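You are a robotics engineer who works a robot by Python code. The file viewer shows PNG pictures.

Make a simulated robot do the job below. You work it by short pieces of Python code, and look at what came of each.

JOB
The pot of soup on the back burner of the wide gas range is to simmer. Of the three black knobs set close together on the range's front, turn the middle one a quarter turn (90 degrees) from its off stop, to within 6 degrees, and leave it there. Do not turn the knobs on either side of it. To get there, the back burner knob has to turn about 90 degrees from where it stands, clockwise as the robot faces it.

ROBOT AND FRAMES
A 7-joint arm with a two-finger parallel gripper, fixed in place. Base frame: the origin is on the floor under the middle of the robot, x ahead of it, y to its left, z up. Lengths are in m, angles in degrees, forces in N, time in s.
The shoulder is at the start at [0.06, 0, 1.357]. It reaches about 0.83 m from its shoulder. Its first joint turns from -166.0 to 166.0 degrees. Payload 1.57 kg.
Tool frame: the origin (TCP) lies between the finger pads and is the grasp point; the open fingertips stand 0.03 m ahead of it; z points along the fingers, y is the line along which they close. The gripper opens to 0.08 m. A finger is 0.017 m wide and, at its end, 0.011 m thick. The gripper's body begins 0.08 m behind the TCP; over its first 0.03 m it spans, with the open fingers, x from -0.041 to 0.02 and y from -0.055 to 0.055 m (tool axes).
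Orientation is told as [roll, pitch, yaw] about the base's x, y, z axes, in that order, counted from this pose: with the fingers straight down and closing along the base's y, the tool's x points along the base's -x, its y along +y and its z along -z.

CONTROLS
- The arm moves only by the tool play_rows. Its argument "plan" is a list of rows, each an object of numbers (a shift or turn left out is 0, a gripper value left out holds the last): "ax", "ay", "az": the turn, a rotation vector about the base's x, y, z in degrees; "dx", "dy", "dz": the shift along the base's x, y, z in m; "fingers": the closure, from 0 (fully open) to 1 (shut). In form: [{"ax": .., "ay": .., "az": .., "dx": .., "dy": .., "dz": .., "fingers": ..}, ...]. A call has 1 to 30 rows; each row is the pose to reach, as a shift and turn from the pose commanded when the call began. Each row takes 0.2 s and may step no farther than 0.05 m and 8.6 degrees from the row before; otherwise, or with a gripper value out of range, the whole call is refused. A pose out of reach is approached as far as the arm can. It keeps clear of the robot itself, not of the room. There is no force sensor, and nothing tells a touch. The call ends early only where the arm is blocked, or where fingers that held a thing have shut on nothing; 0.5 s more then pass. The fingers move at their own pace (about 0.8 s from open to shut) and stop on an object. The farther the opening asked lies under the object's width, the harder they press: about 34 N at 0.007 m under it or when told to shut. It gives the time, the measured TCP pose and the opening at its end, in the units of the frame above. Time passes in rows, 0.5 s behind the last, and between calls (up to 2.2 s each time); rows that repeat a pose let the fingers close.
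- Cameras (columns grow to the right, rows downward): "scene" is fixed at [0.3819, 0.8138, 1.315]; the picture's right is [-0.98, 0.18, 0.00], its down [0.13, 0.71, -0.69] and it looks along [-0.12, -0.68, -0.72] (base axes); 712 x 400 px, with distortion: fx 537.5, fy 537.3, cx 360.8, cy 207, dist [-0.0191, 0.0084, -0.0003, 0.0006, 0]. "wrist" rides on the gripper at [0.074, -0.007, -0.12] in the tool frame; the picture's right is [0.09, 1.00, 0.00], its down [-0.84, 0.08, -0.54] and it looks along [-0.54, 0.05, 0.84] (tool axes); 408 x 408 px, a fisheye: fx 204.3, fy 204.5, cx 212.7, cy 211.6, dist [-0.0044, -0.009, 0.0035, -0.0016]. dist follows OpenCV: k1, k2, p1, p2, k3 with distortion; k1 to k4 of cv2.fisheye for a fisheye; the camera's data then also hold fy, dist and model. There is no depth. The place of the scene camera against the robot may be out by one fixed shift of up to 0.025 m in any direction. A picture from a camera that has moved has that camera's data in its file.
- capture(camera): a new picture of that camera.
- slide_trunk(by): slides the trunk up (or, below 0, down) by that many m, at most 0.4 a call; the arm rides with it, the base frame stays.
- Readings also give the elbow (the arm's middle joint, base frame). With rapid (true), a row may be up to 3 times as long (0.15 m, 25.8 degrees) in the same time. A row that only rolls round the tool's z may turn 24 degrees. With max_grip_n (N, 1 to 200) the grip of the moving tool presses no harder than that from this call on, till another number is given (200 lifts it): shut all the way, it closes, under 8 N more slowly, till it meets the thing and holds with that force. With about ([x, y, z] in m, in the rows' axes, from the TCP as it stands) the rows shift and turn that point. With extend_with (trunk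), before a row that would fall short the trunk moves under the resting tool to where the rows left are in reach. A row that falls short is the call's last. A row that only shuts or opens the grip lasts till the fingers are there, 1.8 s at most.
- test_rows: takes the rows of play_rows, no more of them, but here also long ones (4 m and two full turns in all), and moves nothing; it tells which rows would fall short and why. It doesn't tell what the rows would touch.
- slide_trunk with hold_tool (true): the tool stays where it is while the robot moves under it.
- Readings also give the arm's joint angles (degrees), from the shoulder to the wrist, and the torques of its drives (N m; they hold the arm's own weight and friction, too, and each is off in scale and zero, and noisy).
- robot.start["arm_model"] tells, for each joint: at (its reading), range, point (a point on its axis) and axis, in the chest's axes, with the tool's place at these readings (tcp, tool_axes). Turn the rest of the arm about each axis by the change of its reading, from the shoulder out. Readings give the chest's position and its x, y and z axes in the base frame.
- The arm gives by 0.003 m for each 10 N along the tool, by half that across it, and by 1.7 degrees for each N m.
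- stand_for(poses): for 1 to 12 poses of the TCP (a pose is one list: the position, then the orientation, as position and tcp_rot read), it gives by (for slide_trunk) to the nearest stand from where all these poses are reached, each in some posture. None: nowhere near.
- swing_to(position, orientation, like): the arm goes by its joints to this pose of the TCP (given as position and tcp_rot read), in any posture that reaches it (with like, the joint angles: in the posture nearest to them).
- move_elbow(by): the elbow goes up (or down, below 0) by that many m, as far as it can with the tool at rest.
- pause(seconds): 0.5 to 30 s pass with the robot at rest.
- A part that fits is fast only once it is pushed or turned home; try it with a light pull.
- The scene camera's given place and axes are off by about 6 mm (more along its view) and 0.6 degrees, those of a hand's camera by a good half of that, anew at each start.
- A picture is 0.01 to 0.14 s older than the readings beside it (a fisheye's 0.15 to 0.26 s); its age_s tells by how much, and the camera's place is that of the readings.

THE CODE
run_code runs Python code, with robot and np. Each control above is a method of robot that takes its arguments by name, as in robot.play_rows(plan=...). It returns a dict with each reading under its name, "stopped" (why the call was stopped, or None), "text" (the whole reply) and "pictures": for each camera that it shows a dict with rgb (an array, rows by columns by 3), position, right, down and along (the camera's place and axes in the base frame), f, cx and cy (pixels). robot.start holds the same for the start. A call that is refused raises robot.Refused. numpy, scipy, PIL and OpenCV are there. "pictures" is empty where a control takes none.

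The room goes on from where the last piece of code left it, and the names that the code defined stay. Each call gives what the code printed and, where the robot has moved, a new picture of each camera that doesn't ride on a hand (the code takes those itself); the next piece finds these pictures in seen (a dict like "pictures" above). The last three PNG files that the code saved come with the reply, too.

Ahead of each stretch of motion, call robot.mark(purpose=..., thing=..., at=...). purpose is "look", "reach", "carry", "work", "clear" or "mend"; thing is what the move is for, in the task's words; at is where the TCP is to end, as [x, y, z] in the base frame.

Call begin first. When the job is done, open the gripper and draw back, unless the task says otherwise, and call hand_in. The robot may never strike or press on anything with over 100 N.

Request:
begin()

```text
The code runs in /workdir/runs/start0.
t: 0.0
position: [0.1126, 0.3822, 0.9405]
tcp_rot: [0.0, -0.1, 0.0]
grip_width: 0.0799
joint angles: [-71.0, 13.7, -13.2, 100.5, 3.4, -113.8, 85.2]
joint torques: [-0.44, 6.29, 1.26, 4.23, 0.01, 0.09, 0.0]
elbow: [0.0839, 0.0972, 1.0715]
trunk travel left (down, up): [-0.732, 0.258]
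chest position: [-0.001, -0.0005, 1.356]
chest axes: [[1.0, -0.0002, 0.0], [0.0002, 1.0, 0.0], [0.0, 0.0, 1.0]]
at 0 s; pictures: scene
```

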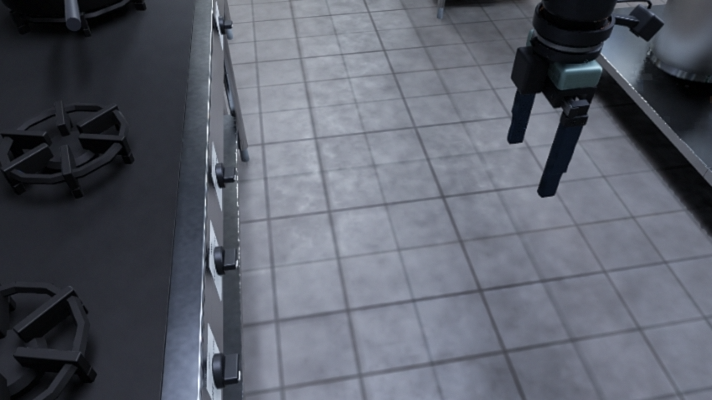

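```python
from PIL import Image
import cv2, json
s=robot.start
print({k:v for k,v in s.items() if k not in('pictures',)})
r=robot.capture(camera='scene'); P0=r['pictures']['scene']
r=robot.capture(camera='wrist'); W0=r['pictures']['wrist']
for p in (P0,W0): print({k:v for k,v in p.items() if k!='rgb'})
def save(p,name,sc=2,gam=1.0,crop=None):
    a=np.asarray(p['rgb'] if isinstance(p,dict) else p).astype(np.uint8)
    if crop: a=a[crop[1]:crop[3],crop[0]:crop[2]]
    a=(255*(a/255.)**gam).astype(np.uint8)
    Image.fromarray(cv2.resize(a,None,fx=sc,fy=sc,interpolation=cv2.INTER_CUBIC)).save(name)
save(P0,'s.png',2,0.6); save(W0,'w.png',2,0.7)
```

```text
{'stopped': None, 'text': 't: 0.0\nposition: [0.1126, 0.3822, 0.9405]\ntcp_rot: [0.0, -0.1, 0.0]\ngrip_width: 0.0799\njoint angles: [-71.0, 13.7, -13.2, 100.5, 3.4, -113.8, 85.2]\njoint torques: [-0.44, 6.29, 1.26, 4.23, 0.01, 0.09, 0.0]\nelbow: [0.0839, 0.0972, 1.0715]\ntrunk travel left (down, up): [-0.732, 0.258]\nchest position: [-0.001, -0.0005, 1.356]\nchest axes: [[1.0, -0.0002, 0.0], [0.0002, 1.0, 0.0], [0.0, 0.0, 1.0]]', 't': 0.0, 'position': [0.1126, 0.3822, 0.9405], 'tcp_rot': [0.0, -0.1, 0.0], 'grip_width': 0.0799, 'joint angles': [-71.0, 13.7, -13.2, 100.5, 3.4, -113.8, 85.2], 'joint torques': [-0.44, 6.29, 1.26, 4.23, 0.01, 0.09, 0.0], 'elbow': [0.0839, 0.0972, 1.0715], 'trunk travel left (down, up)': [-0.732, 0.258], 'chest position': [-0.001, -0.0005, 1.356], 'chest axes': [[1.0, -0.0002, 0.0], [0.0002, 1.0, 0.0], [0.0, 0.0, 1.0]], 'arm_model': {'at': [-71.01, 13.69, -13.24, 100.48, 3.4, -113.79, 85.25], 'range': [[-164.0, 164.0], [-66.0, 124.0], [-147.0, 147.0], [2.0, 147.0], [-164.0, 164.0], [-115.0, 115.0], [-172.0, 172.0]], 'point': [[0.06, 0.0, 0.09], [0.06, 0.0, 0.0], [0.0669, 0.0201, -0.0874], [0.0859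, 0.0965, -0.2845], [0.0959, 0.196, -0.2734], [0.1114, 0.382, -0.1911], [0.1114, 0.382, -0.2611]], 'axis': [[0.0, 0.0, -1.0], [0.9456, -0.3255, 0.0], [0.077, 0.2239, -0.9716], [0.9928, -0.1065, 0.0542], [0.0758, 0.9119, 0.4033], [0.9966, -0.0828, 0.0], [0.0, -0.0001, -1.0]], 'slides': [False, False, False, False, False, False, False], 'tcp': [0.1114, 0.382, -0.4161], 'tool_axes': [[-1.0, 0.0, 0.0], [0.0, 1.0, -0.0001], [0.0, -0.0001, -1.0]]}}
{'position': array([0.3819, 0.8138, 1.315 ]), 'right': array([-0.9839,  0.1785,  0.    ]), 'down': array([ 0.1292,  0.7123, -0.6899]), 'along': array([-0.1232, -0.6788, -0.7239]), 'f': 537.5, 'cx': 360.8, 'cy': 207.0, 'fy': 537.3, 'dist': array([-0.0191,  0.0084, -0.0003,  0.0006,  0.    ]), 'model': 'radial', 'age_s': 0.106}
{'position': array([0.0379, 0.3752, 1.0607]), 'right': array([-9.220e-02,  9.958e-01, -9.000e-04]), 'down': array([0.8361, 0.0779, 0.5431]), 'along': array([ 0.5408,  0.0493, -0.8397]), 'f': 204.3, 'cx': 212.7, 'cy': 211.6, 'fy': 204.5, 'dist': array([-0.0044, -0.009 ,  0.0035, -0.0016]), 'model': 'fisheye', 'age_s': 0.169}
at 0 s; pictures: s.png, w.png
```

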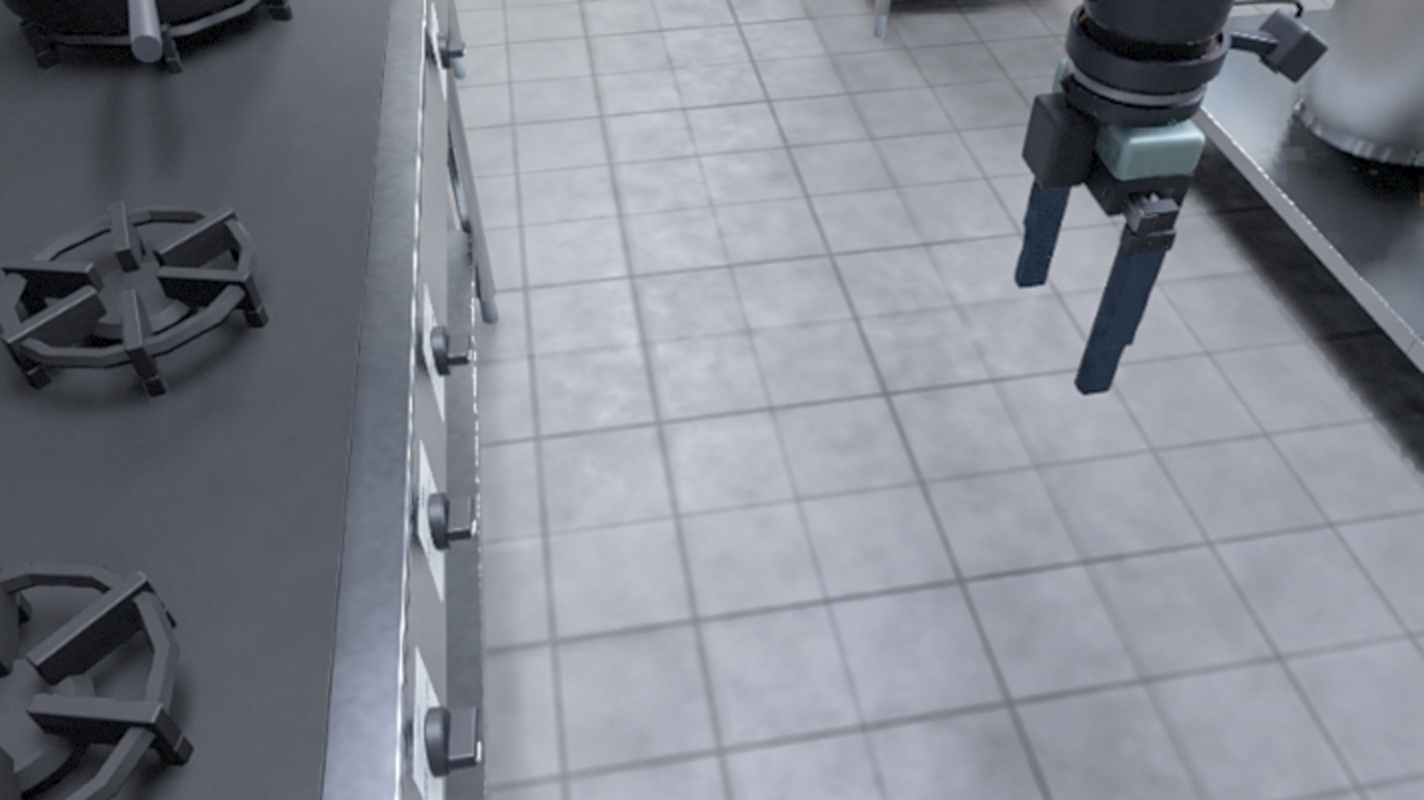

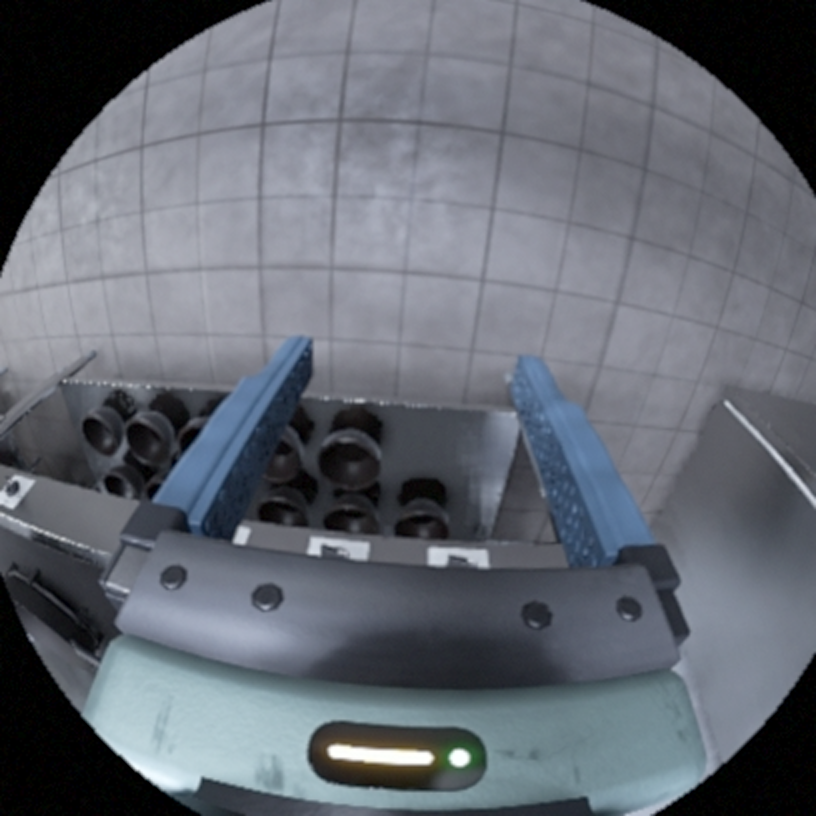

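```python
from scipy.spatial.transform import Rotation as Rot
def ray(p,u,v):
    K=np.array([[p['f'],0,p['cx']],[0,p['fy'],p['cy']],[0,0,1.]])
    pt=np.array([[[u,v]]],float)
    if p['model']=='fisheye':
        x=(u-p['cx'])/p['f'];y=(v-p['cy'])/p['fy'];td=np.hypot(x,y);t=td;k=p['dist']
        for i in range(20): t=td/(1+k[0]*t**2+k[1]*t**4+k[2]*t**6+k[3]*t**8)
        d=np.sin(t)*(x*p['right']+y*p['down'])/max(td,1e-9)+np.cos(t)*p['along']
    else:
        x,y=cv2.undistortPoints(pt,K,np.array(p['dist']))[0,0]
        d=x*p['right']+y*p['down']+p['along']
    return np.array(p['position']),d/np.linalg.norm(d)
def proj(p,X):
    d=np.array(X)-p['position'];c=np.array([d@p['right'],d@p['down'],d@p['along']]);k=p['dist']
    if p['model']=='fisheye':
        r=np.hypot(c[0],c[1]);t=np.arctan2(r,c[2]);td=t*(1+k[0]*t**2+k[1]*t**4+k[2]*t**6+k[3]*t**8)
        return np.array([p['cx']+p['f']*td*c[0]/r,p['cy']+p['fy']*td*c[1]/r])
    K=np.array([[p['f'],0,p['cx']],[0,p['fy'],p['cy']],[0,0,1.]])
    return cv2.projectPoints(c[None],np.zeros(3),np.zeros(3),K,np.array(k))[0][0,0]
def tri(rs):
    A=sum(np.eye(3)-np.outer(d,d) for o,d in rs);b=sum((np.eye(3)-np.outer(d,d))@o for o,d in rs)
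    X=np.linalg.solve(A,b);return X,[float(np.linalg.norm(np.cross(X-o,d))) for o,d in rs]
def onz(p,u,v,z):
    o,d=ray(p,u,v);return o+d*(z-o[2])/d[2]
np.set_printoptions(precision=4,suppress=True)
print(tri([ray(P0,218,260),ray(W0,168,277)]))
print(tri([ray(P0,218,370),ray(W0,229,282)]))
print(tri([ray(P0,221,25),ray(W0,6,244)]))
for z in (0.9,):
    print([onz(P0,u,v,z) for u,v in [(212,10),(207,150),(199,390)]])
print([onz(W0,u,v,0.15) for u,v in [(35,191),(110,195),(160,199),(255,205)]])
save(P0,'s.png',6,0.6,(180,130,280,400)); save(W0,'w.png',6,0.7,(90,240,300,310))
```

```text
(array([0.5032, 0.2934, 0.6941]), [0.005169292108854249, 0.00516929210885428])
(array([0.504 , 0.4697, 0.6951]), [0.006038886737927418, 0.006038886737927449])
(array([ 0.4941, -0.4144,  0.7053]), [0.010496535002268754, 0.010496535002268824])
[array([ 0.4727, -0.0608,  0.9   ]), array([0.4745, 0.2999, 0.9   ]), array([0.4764, 0.6023, 0.9   ])]
[array([ 0.5708, -0.7842,  0.15  ]), array([ 0.5685, -0.1456,  0.15  ]), array([0.572 , 0.1472, 0.15  ]), array([0.5625, 0.6471, 0.15  ])]
at 0 s; pictures: s.png, w.png
```

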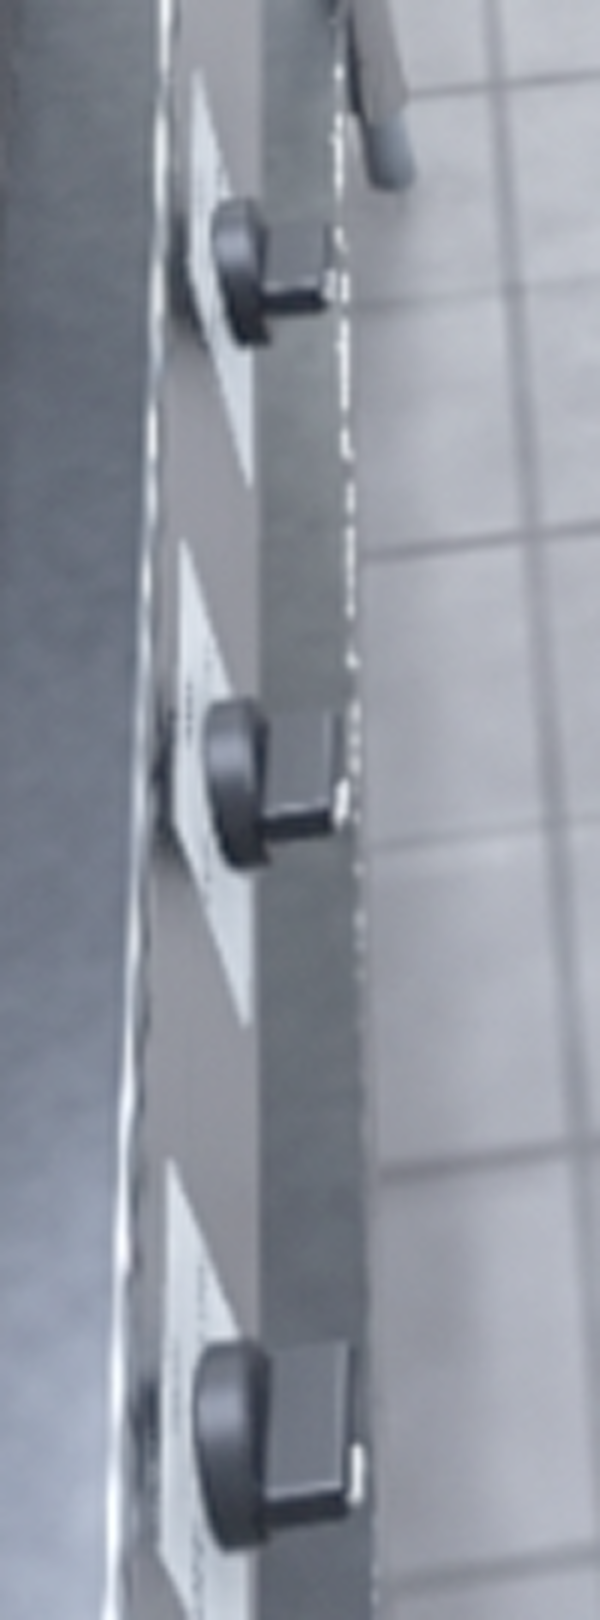

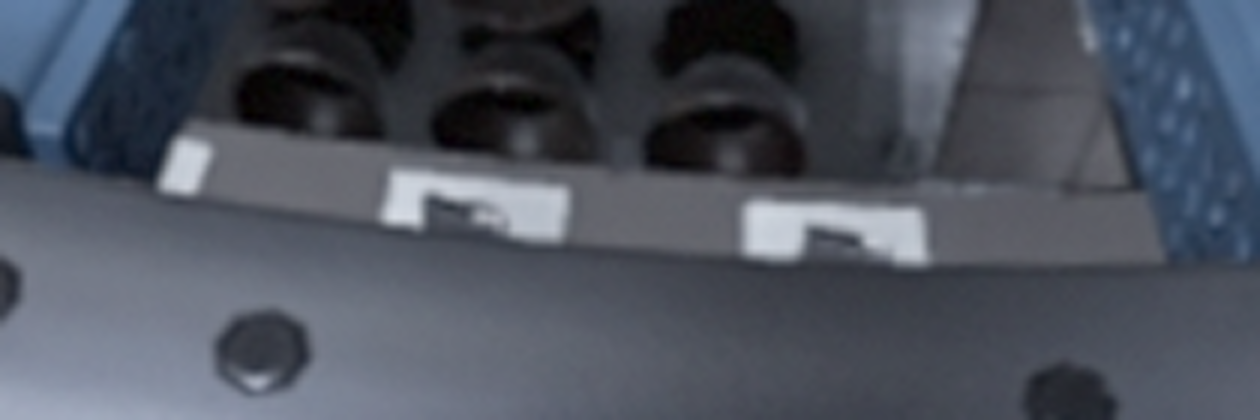

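```python
for z in (0.7,0.8,0.9): print(z,[onz(P0,u,v,z) for u,v in [(603,57),(711,170)]])
R0=np.array([[-1,0,0],[0,1,0],[0,0,-1.]])
def Rtool(rpy): return Rot.from_euler('xyz',rpy,degrees=True).as_matrix()@R0
def rpy(R): return Rot.from_matrix(R@R0.T).as_euler('xyz',degrees=True)
def Rk(roll,pitch=-90): return Rot.from_euler('x',roll,degrees=True).as_matrix()@Rot.from_euler('y',pitch,degrees=True).as_matrix()@R0
am=s['arm_model']
def fk(q,chest):
    R=np.eye(3);t=np.zeros(3);pts=[]
    for i in range(7):
        a=np.array(am['axis'][i]);a/=np.linalg.norm(a);p=np.array(am['point'][i])
        pts.append(R@p+t+chest)
        Ri=Rot.from_rotvec(a*np.radians(q[i]-am['at'][i])).as_matrix()
        t=t+R@(p-Ri@p);R=R@Ri
    return R@np.array(am['tcp'])+t+chest,R@np.array(am['tool_axes']).T,pts
rng=np.array(am['range'])
from scipy.optimize import least_squares
def ik(p,R,q0,chest):
    def f(q):
        pp,RR,_=fk(q,chest)
        return np.r_[(pp-p)*1000,Rot.from_matrix(RR@R.T).as_rotvec()*300,(q-q0)*0.02]
    r=least_squares(f,np.clip(q0,rng[:,0]+.01,rng[:,1]-.01),bounds=(rng[:,0],rng[:,1]))
    return r.x,np.linalg.norm(r.fun[:6])
def rows(p0,Ra,p1,Rb,n,f0=None,f1=None,ease=True):
    rv=Rot.from_matrix(Rb@Ra.T).as_rotvec(degrees=True);out=[]
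    for i in range(1,n+1):
        u=i/n;w=(0.5*u+0.5*(3*u*u-2*u**3)) if ease else u
        d=(np.array(p1)-p0)*w;a=rv*w
        row=dict(dx=d[0],dy=d[1],dz=d[2],ax=a[0],ay=a[1],az=a[2])
        if f1 is not None: row['fingers']=f0+(f1-f0)*u
        out.append({k:float(v) for k,v in row.items()})
    return out
p0=np.array(s['position']);Ra=Rtool(s['tcp_rot'])
for tr in (-0.25,-0.35):
  for r0 in (-90,90):
    ch=np.array(s['chest position'])+[0,0,tr];q=np.array(s['joint angles']);pa=p0+[0,0,tr]
    print('trunk',tr,'roll',r0)
    me=0
    for (a,A,b,B) in [(pa,Ra,[0.37,0.293,0.695],Rk(r0)),([0.37,0.293,0.695],Rk(r0),[0.46,0.293,0.695],Rk(r0)),([0.46,0.293,0.695],Rk(r0),[0.46,0.293,0.695],Rk(r0+90))]:
        for w in rows(np.array(a),A,b,B,15):
            q,e=ik(np.array(a)+[w['dx'],w['dy'],w['dz']],Rot.from_rotvec([w['ax'],w['ay'],w['az']],degrees=True).as_matrix()@A,q,ch);me=max(me,e)
        print(q.round(0),round(me,2),fk(q,ch)[2][3])
for r0 in (-90,90):
    print(robot.stand_for(poses=[[0.37,0.293,0.695,*map(float,rpy(Rk(r0)))],[0.46,0.293,0.695,*map(float,rpy(Rk(r0)))],[0.46,0.293,0.695,*map(float,rpy(Rk(r0+89)))]])['text'])
    print(robot.test_rows(plan=rows(p0,Ra,[0.37,0.293,0.695+0.27],Rk(r0),20))['text'])
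```

```text
0.7 [array([-0.3186, -0.1108,  0.7   ]), array([-0.3245,  0.258 ,  0.7   ])]
0.8 [array([-0.2047,  0.0396,  0.8   ]), array([-0.2096,  0.3484,  0.8   ])]
0.9 [array([-0.0908,  0.1899,  0.9   ]), array([-0.0948,  0.4387,  0.9   ])]
trunk -0.25 roll -90
[ -40.   65. -147.   75.   23. -115.   69.] 1.32 [0.2477 0.1792 0.9542]
[ -31.   65. -147.   67.   14. -103.   63.] 1.32 [0.2743 0.1492 0.9571]
[ -19.   56. -132.   67.  -10. -104.  138.] 1.32 [0.2762 0.0988 0.9219]
trunk -0.25 roll 90
[ -7. -10. -55.  93. -90. -62. 172.] 66.86 [0.0197 0.0196 0.8077]
[ 44.  -9. -92.  86. -90. -47. 172.] 66.86 [0.0462 0.0544 0.8098]
[ 78. -53. -52.  67. -46.  45. 169.] 94.16 [0.0361 0.2297 0.9125]
trunk -0.35 roll -90
[ -39.   86. -147.   98.   37. -115.   71.] 30.07 [0.281  0.1987 0.9616]
[ -27.   84. -147.   91.   21. -111.   63.] 30.07 [0.3141 0.1496 0.9481]
[ -12.   71. -131.   91.   -7. -113.  131.] 30.07 [0.3246 0.0788 0.8873]
trunk -0.35 roll 90
[-38.  -6. -33. 101. -90. -70. 172.] 11.06 [0.044  0.0085 0.705 ]
[  52.   -6. -106.   94.  -90.  -54.  172.] 11.06 [0.0591 0.0467 0.7082]
[ 65. -60. -59.  91. -40.  26. 166.] 57.55 [-0.0231  0.2379  0.8406]
by: -0.4
every row is in reach
by: -0.4
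would fall short: row 17, 18, 19, 20 (row 17: joint 7 at its end (1 is at the shoulder); short by 0.006 m and 3.0 degrees; another posture of the arm reaches the last pose; with extend_with the robot looks for a place from which the rows are in reach)
at 0 s; pictures: scene
```

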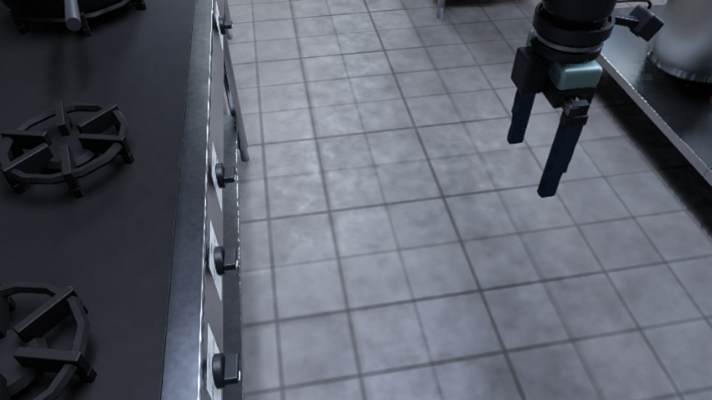

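```python
for tr in (-0.27,-0.32,-0.38):
    ch=np.array(s['chest position'])+[0,0,tr];q=np.array([-50,0,-15,95,-80,-62,20.]);r0=-90
    print('trunk',tr)
    q,e=ik(np.array([0.37,0.293,0.695]),Rk(r0),q,ch);print(q.round(0),e,fk(q,ch)[2][3])
    qs=np.array(s['joint angles'])
    print(np.array([fk(qs+(q-qs)*u,ch)[0] for u in np.linspace(0,1,6)]).round(3).tolist())
    me=0
    for (a,A,b,B) in [([0.37,0.293,0.695],Rk(r0),[0.46,0.293,0.695],Rk(r0)),([0.46,0.293,0.695],Rk(r0),[0.46,0.293,0.695],Rk(r0+90))]:
        for w in rows(np.array(a),A,b,B,15):
            q,e=ik(np.array(a)+[w['dx'],w['dy'],w['dz']],Rot.from_rotvec([w['ax'],w['ay'],w['az']],degrees=True).as_matrix()@A,q,ch);me=max(me,e)
        print(q.round(0),round(me,2),fk(q,ch)[2][3])
print(rpy(Rk(-90)),Rk(-90))
def onx(p,u,v,x):
    o,d=ray(p,u,v);return o+d*(x-o[0])/d[0]
# scene: bar corners, plate corners
for nm,pts in dict(bar=[(268,705),(335,705),(330,805),(265,810)],).items():
    print([onz(P0,180+(u+.5)/6-.5,130+(v+.5)/6-.5,0.70) for u,v in pts])
print([onx(W0,90+(u+.5)/6-.5,240+(v+.5)/6-.5,0.51) for u,v in [(392,172),(572,187),(745,202),(922,208),(213,142),(425,195),(475,208)]])
```

```text
trunk -0.27
[-54.  -2. -19.  81. -94. -73.  12.] 0.0031296885138302768 [0.0604 0.018  0.785 ]
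[[0.111, 0.382, 0.67], [0.194, 0.364, 0.64], [0.269, 0.335, 0.633], [0.327, 0.307, 0.647], [0.361, 0.291, 0.672], [0.37, 0.293, 0.695]]
[-48.   5. -13.  73. -96. -61.  14.] 0.0 [0.0918 0.0452 0.7898]
[-47.   5. -13.  72. -96. -61. 104.] 0.0 [0.0919 0.0451 0.7898]
trunk -0.32
[-53.  -5. -19.  93. -92. -72.   2.] 0.002168181635338549 [0.0536 0.0084 0.7346]
[[0.111, 0.382, 0.62], [0.192, 0.368, 0.599], [0.267, 0.343, 0.601], [0.325, 0.316, 0.623], [0.36, 0.297, 0.659], [0.37, 0.293, 0.695]]
[-47.   3. -12.  85. -91. -60.   3.] 0.0 [0.0837 0.0358 0.7377]
[-47.   3. -12.  85. -91. -60.  93.] 0.0 [0.0837 0.0358 0.7377]
trunk -0.38
[-53.  -5. -19. 104. -89. -72. -10.] 0.004619483389273844 [0.0523 0.0069 0.6746]
[[0.111, 0.382, 0.56], [0.19, 0.374, 0.55], [0.263, 0.355, 0.563], [0.321, 0.33, 0.596], [0.358, 0.307, 0.643], [0.37, 0.293, 0.695]]
[-47.   2. -12.  97. -84. -60. -11.] 0.0 [0.0821 0.0338 0.6773]
[-47.   2. -12.  97. -84. -60.  79.] 0.0 [0.082  0.0338 0.6773]
[-90.   0.  90.] [[-0.  0.  1.]
 [-1.  0. -0.]
 [-0. -1. -0.]]
[array([0.4904, 0.2817, 0.7   ]), array([0.4742, 0.2846, 0.7   ]), array([0.476 , 0.3157, 0.7   ]), array([0.4914, 0.3145, 0.7   ])]
[array([0.51  , 0.2443, 0.6656]), array([0.51  , 0.3355, 0.6635]), array([0.51  , 0.4217, 0.6651]), array([0.51  , 0.5116, 0.664 ]), array([0.51  , 0.1457, 0.6614]), array([0.51  , 0.2637, 0.6781]), array([0.51  , 0.2896, 0.6829])]
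at 0 s; pictures: none, as the robot has not moved
```

```python
robot.mark(purpose='reach',thing='middle knob (back burner)',at=[0.385,0.293,0.698])
r=robot.slide_trunk(by=-0.27);print(r['text'])
W1=robot.capture(camera='wrist')['pictures']['wrist'];P1=robot.capture(camera='scene')['pictures']['scene'];r1=r
r=robot.swing_to(position=[0.385,0.293,0.698],orientation=[-90,0,90],like=[-54,-2,-19,81,-94,-73,12]);print(r['text'])
c=robot.capture(camera='wrist');W2=c['pictures']['wrist'];r2=r
save(W1,'w1.png',2,0.8);save(W2,'w.png',3,0.8)
```

```text
t: 3.7
position: [0.1122, 0.3812, 0.6724]
tcp_rot: [0.0, -0.1, 0.0]
grip_width: 0.0799
joint angles: [-71.2, 13.7, -13.0, 100.7, 3.4, -114.1, 85.3]
joint torques: [-0.45, 6.12, 1.49, 4.15, 0.0, 0.18, -0.03]
elbow: [0.087, 0.0962, 0.8006]
trunk travel left (down, up): [-0.462, 0.528]
chest position: [0.0001, 0.0005, 1.0855]
chest axes: [[1.0, 0.0, 0.0], [0.0, 1.0, 0.0], [0.0, 0.0, 1.0]]
t: 6.3
position: [0.3853, 0.2931, 0.6984]
tcp_rot: [-90.0, 0.0, 90.2]
grip_width: 0.0799
joint angles: [-51.4, -1.9, -19.0, 80.6, -94.6, -70.6, 11.7]
joint torques: [-0.14, 4.26, 1.18, 4.78, -0.84, -0.03, -0.06]
elbow: [0.065, 0.0234, 0.7864]
trunk travel left (down, up): [-0.462, 0.528]
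chest position: [0.0001, 0.0005, 1.086]
chest axes: [[1.0, 0.0, 0.0], [0.0, 1.0, 0.0], [0.0, 0.0, 1.0]]
at 6 s; pictures: scene, w1.png, w.png
```

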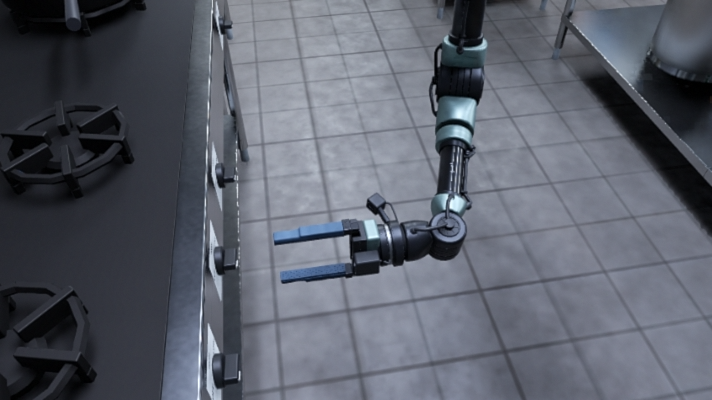

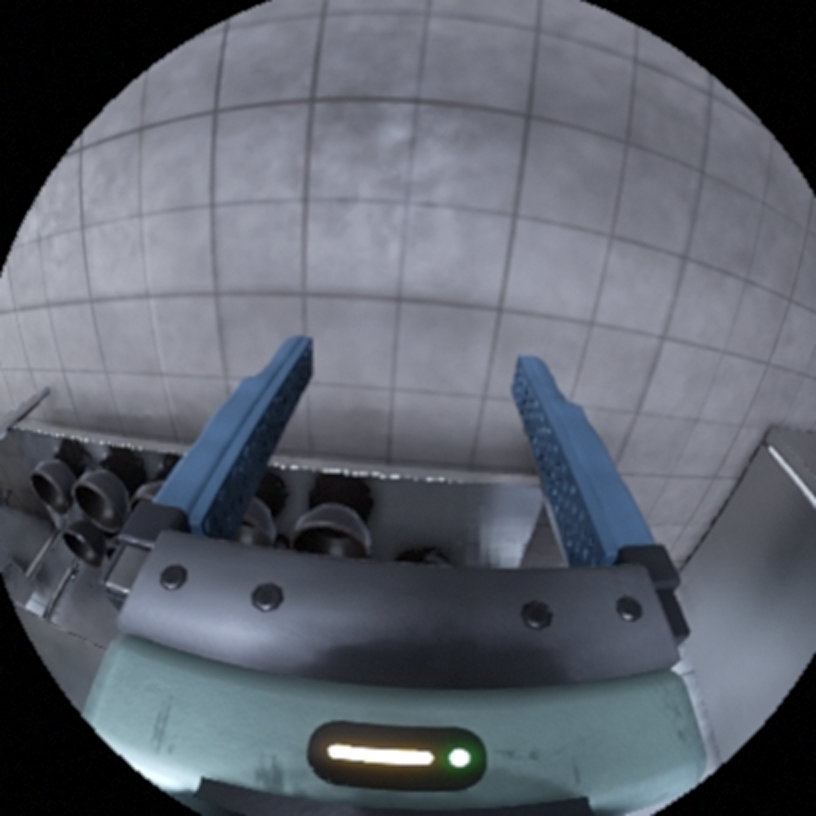

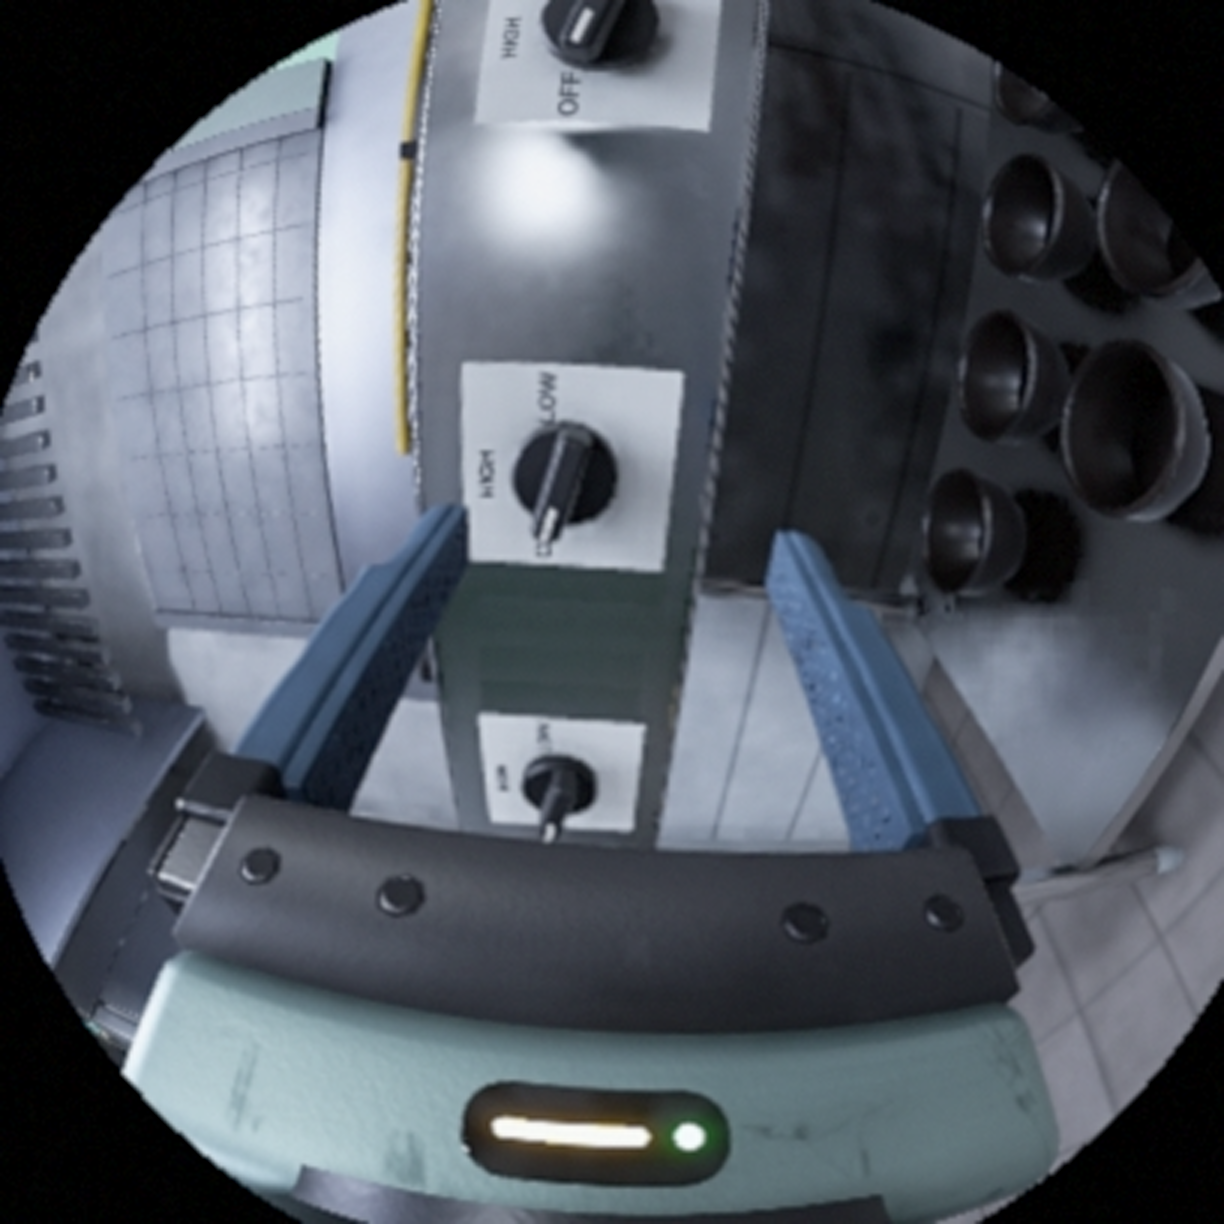

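```python
def avg(cam,n=8):
    ps=[robot.capture(camera=cam)['pictures'][cam] for i in range(n)]
    p=dict(ps[-1]);p['rgb']=np.mean([np.asarray(q['rgb'],float) for q in ps],0).round().astype(np.uint8);return p
W2=avg('wrist');P2=avg('scene')
print({k:v for k,v in W2.items() if k!='rgb'})
def projN(p,X):
    d=X-p['position'];c=np.stack([d@p['right'],d@p['down'],d@p['along']],-1);k=p['dist']
    r=np.hypot(c[...,0],c[...,1]);t=np.arctan2(r,c[...,2]);td=t*(1+k[0]*t**2+k[1]*t**4+k[2]*t**6+k[3]*t**8)
    return p['cx']+p['f']*td*c[...,0]/r,p['cy']+p['fy']*td*c[...,1]/r
def rect(p,x,yc,zc,half=0.06,N=1000,grid=True,gam=0.65):
    g=np.linspace(half,-half,N);Y,Z=np.meshgrid(yc+g,zc+g)
    u,v=projN(p,np.stack([np.full_like(Y,x),Y,Z],-1))
    a=cv2.remap(np.asarray(p['rgb']),u.astype('f'),v.astype('f'),cv2.INTER_CUBIC)
    a=(255*(a/255.)**gam).astype(np.uint8)
    if grid:
        for i in range(-int(half*100),int(half*100)+1):
            for j in range(-int(half*100),int(half*100)+1):
                cv2.circle(a,(int((N-1)/2*(1+i*.01/half)),int((N-1)/2*(1+j*.01/half))),2,(255,0,0) if i or j else (0,255,0),-1)
    return a
Image.fromarray(rect(W2,0.51,0.293,0.71)).save('r.png')
save(W2,'w.png',12,0.6,(145,110,235,200))
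save(P2,'s.png',8,0.6,(195,210,335,310))
```

```text
{'position': array([0.2649, 0.2189, 0.7065]), 'right': array([ 0.0015, -0.0939, -0.9956]), 'down': array([-0.545 ,  0.8346, -0.0795]), 'along': array([ 0.8384,  0.5427, -0.05  ]), 'f': 204.3, 'cx': 212.7, 'cy': 211.6, 'fy': 204.5, 'dist': array([-0.0044, -0.009 ,  0.0035, -0.0016]), 'model': 'fisheye', 'age_s': 0.188}
at 6 s; pictures: r.png, w.png, s.png
```

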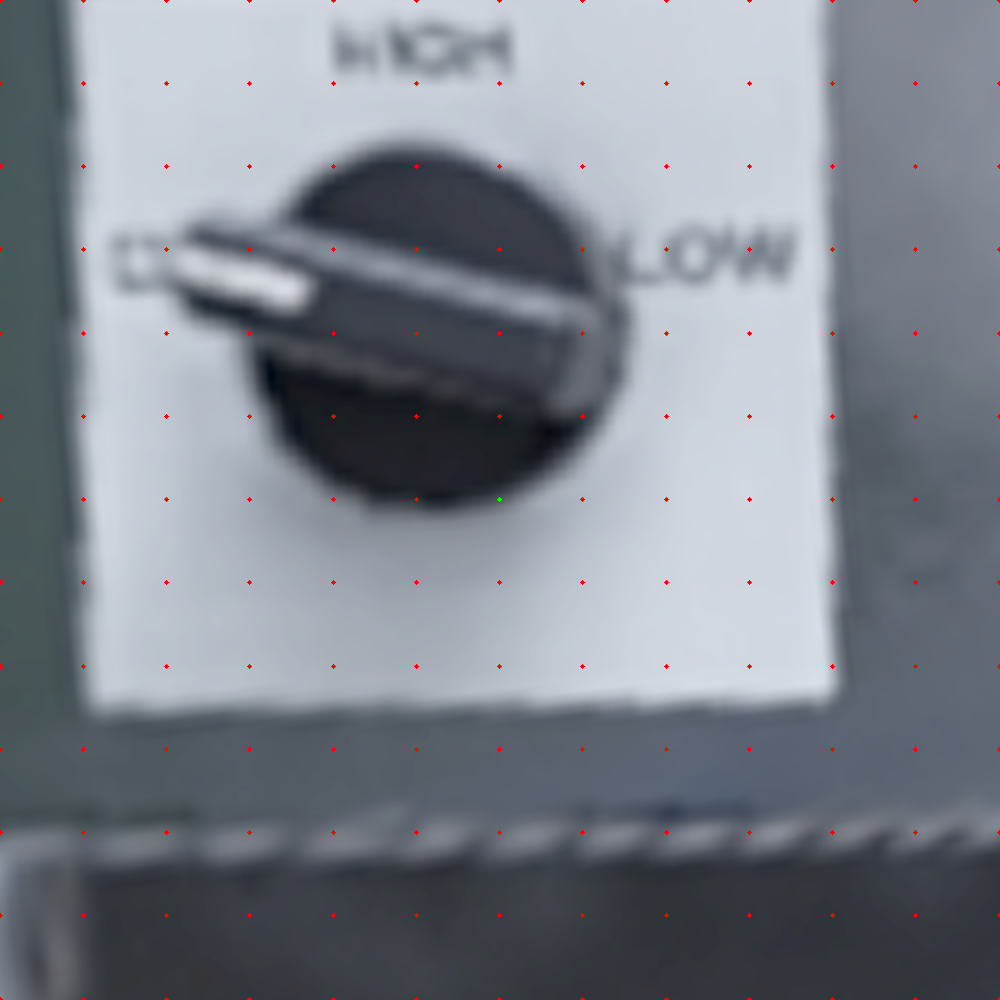

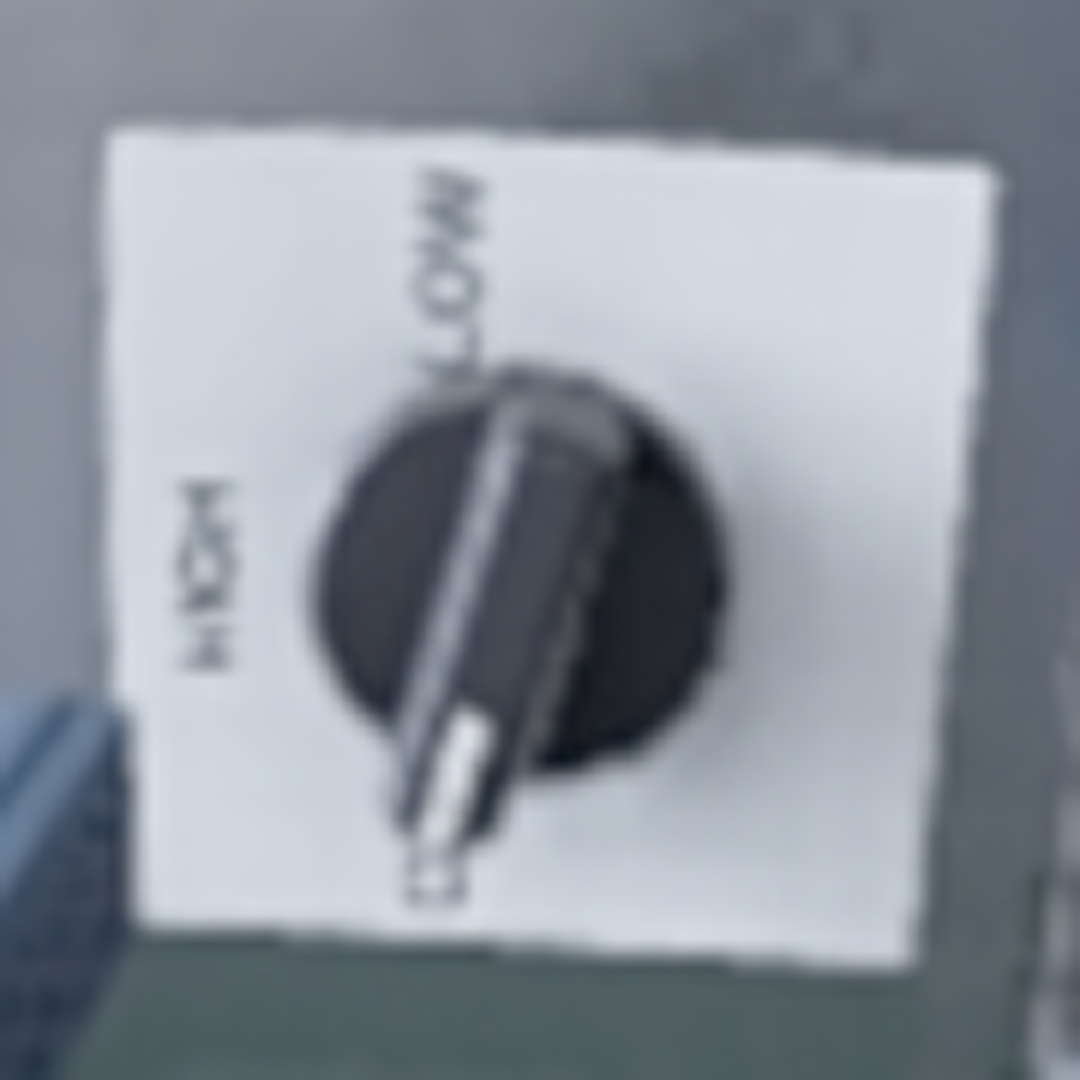

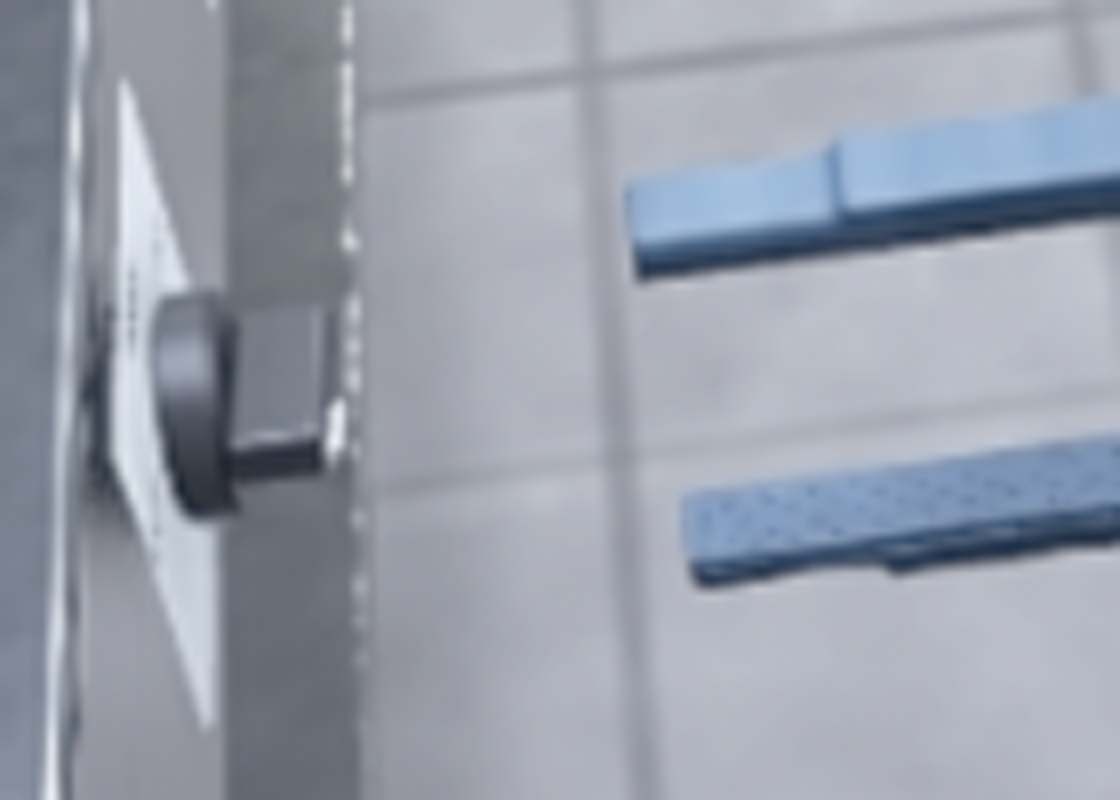

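```python
def zoom(p,crop,sc,gam=0.65,step=10):
    a=np.asarray(p['rgb'])[crop[1]:crop[3],crop[0]:crop[2]]
    a=cv2.resize((255*(a/255.)**gam).astype(np.uint8),None,fx=sc,fy=sc,interpolation=cv2.INTER_CUBIC)
    return a
Image.fromarray(np.vstack([zoom(W2,(145,0,285,50),8),zoom(W2,(145,160,285,200),8),zoom(W2,(145,230,285,285),8)])).save('a.png')
Image.fromarray(np.hstack([zoom(P2,(195,135,250,215),10),zoom(P2,(195,320,250,400),10)])).save('b.png')
def tips(r):
    R=Rtool(r['tcp_rot']);return [np.array(r['position'])+R@np.array([0,sg*0.0455,0.03]) for sg in(-1,1)]
for p,r_ in((P0,s),(P1,r1),(P2,r2)): print([proj(p,t) for t in tips(r_)])
print([proj(W2,t) for t in tips(r2)])
Image.fromarray(np.hstack([zoom(P0,(495,120,575,210),9),zoom(P1,(440,240,520,330),9)])).save('c.png')
```

```text
[array([509.3028, 128.0819]), array([539.6828, 178.9404])]
[array([475.2424, 263.3268]), array([495.3193, 312.1278])]
[array([272.2273, 226.3521]), array([279.2841, 265.4845])]
[array([159.6801, 183.9385]), array([267.481 , 193.1401])]
at 6 s; pictures: a.png, b.png, c.png
```

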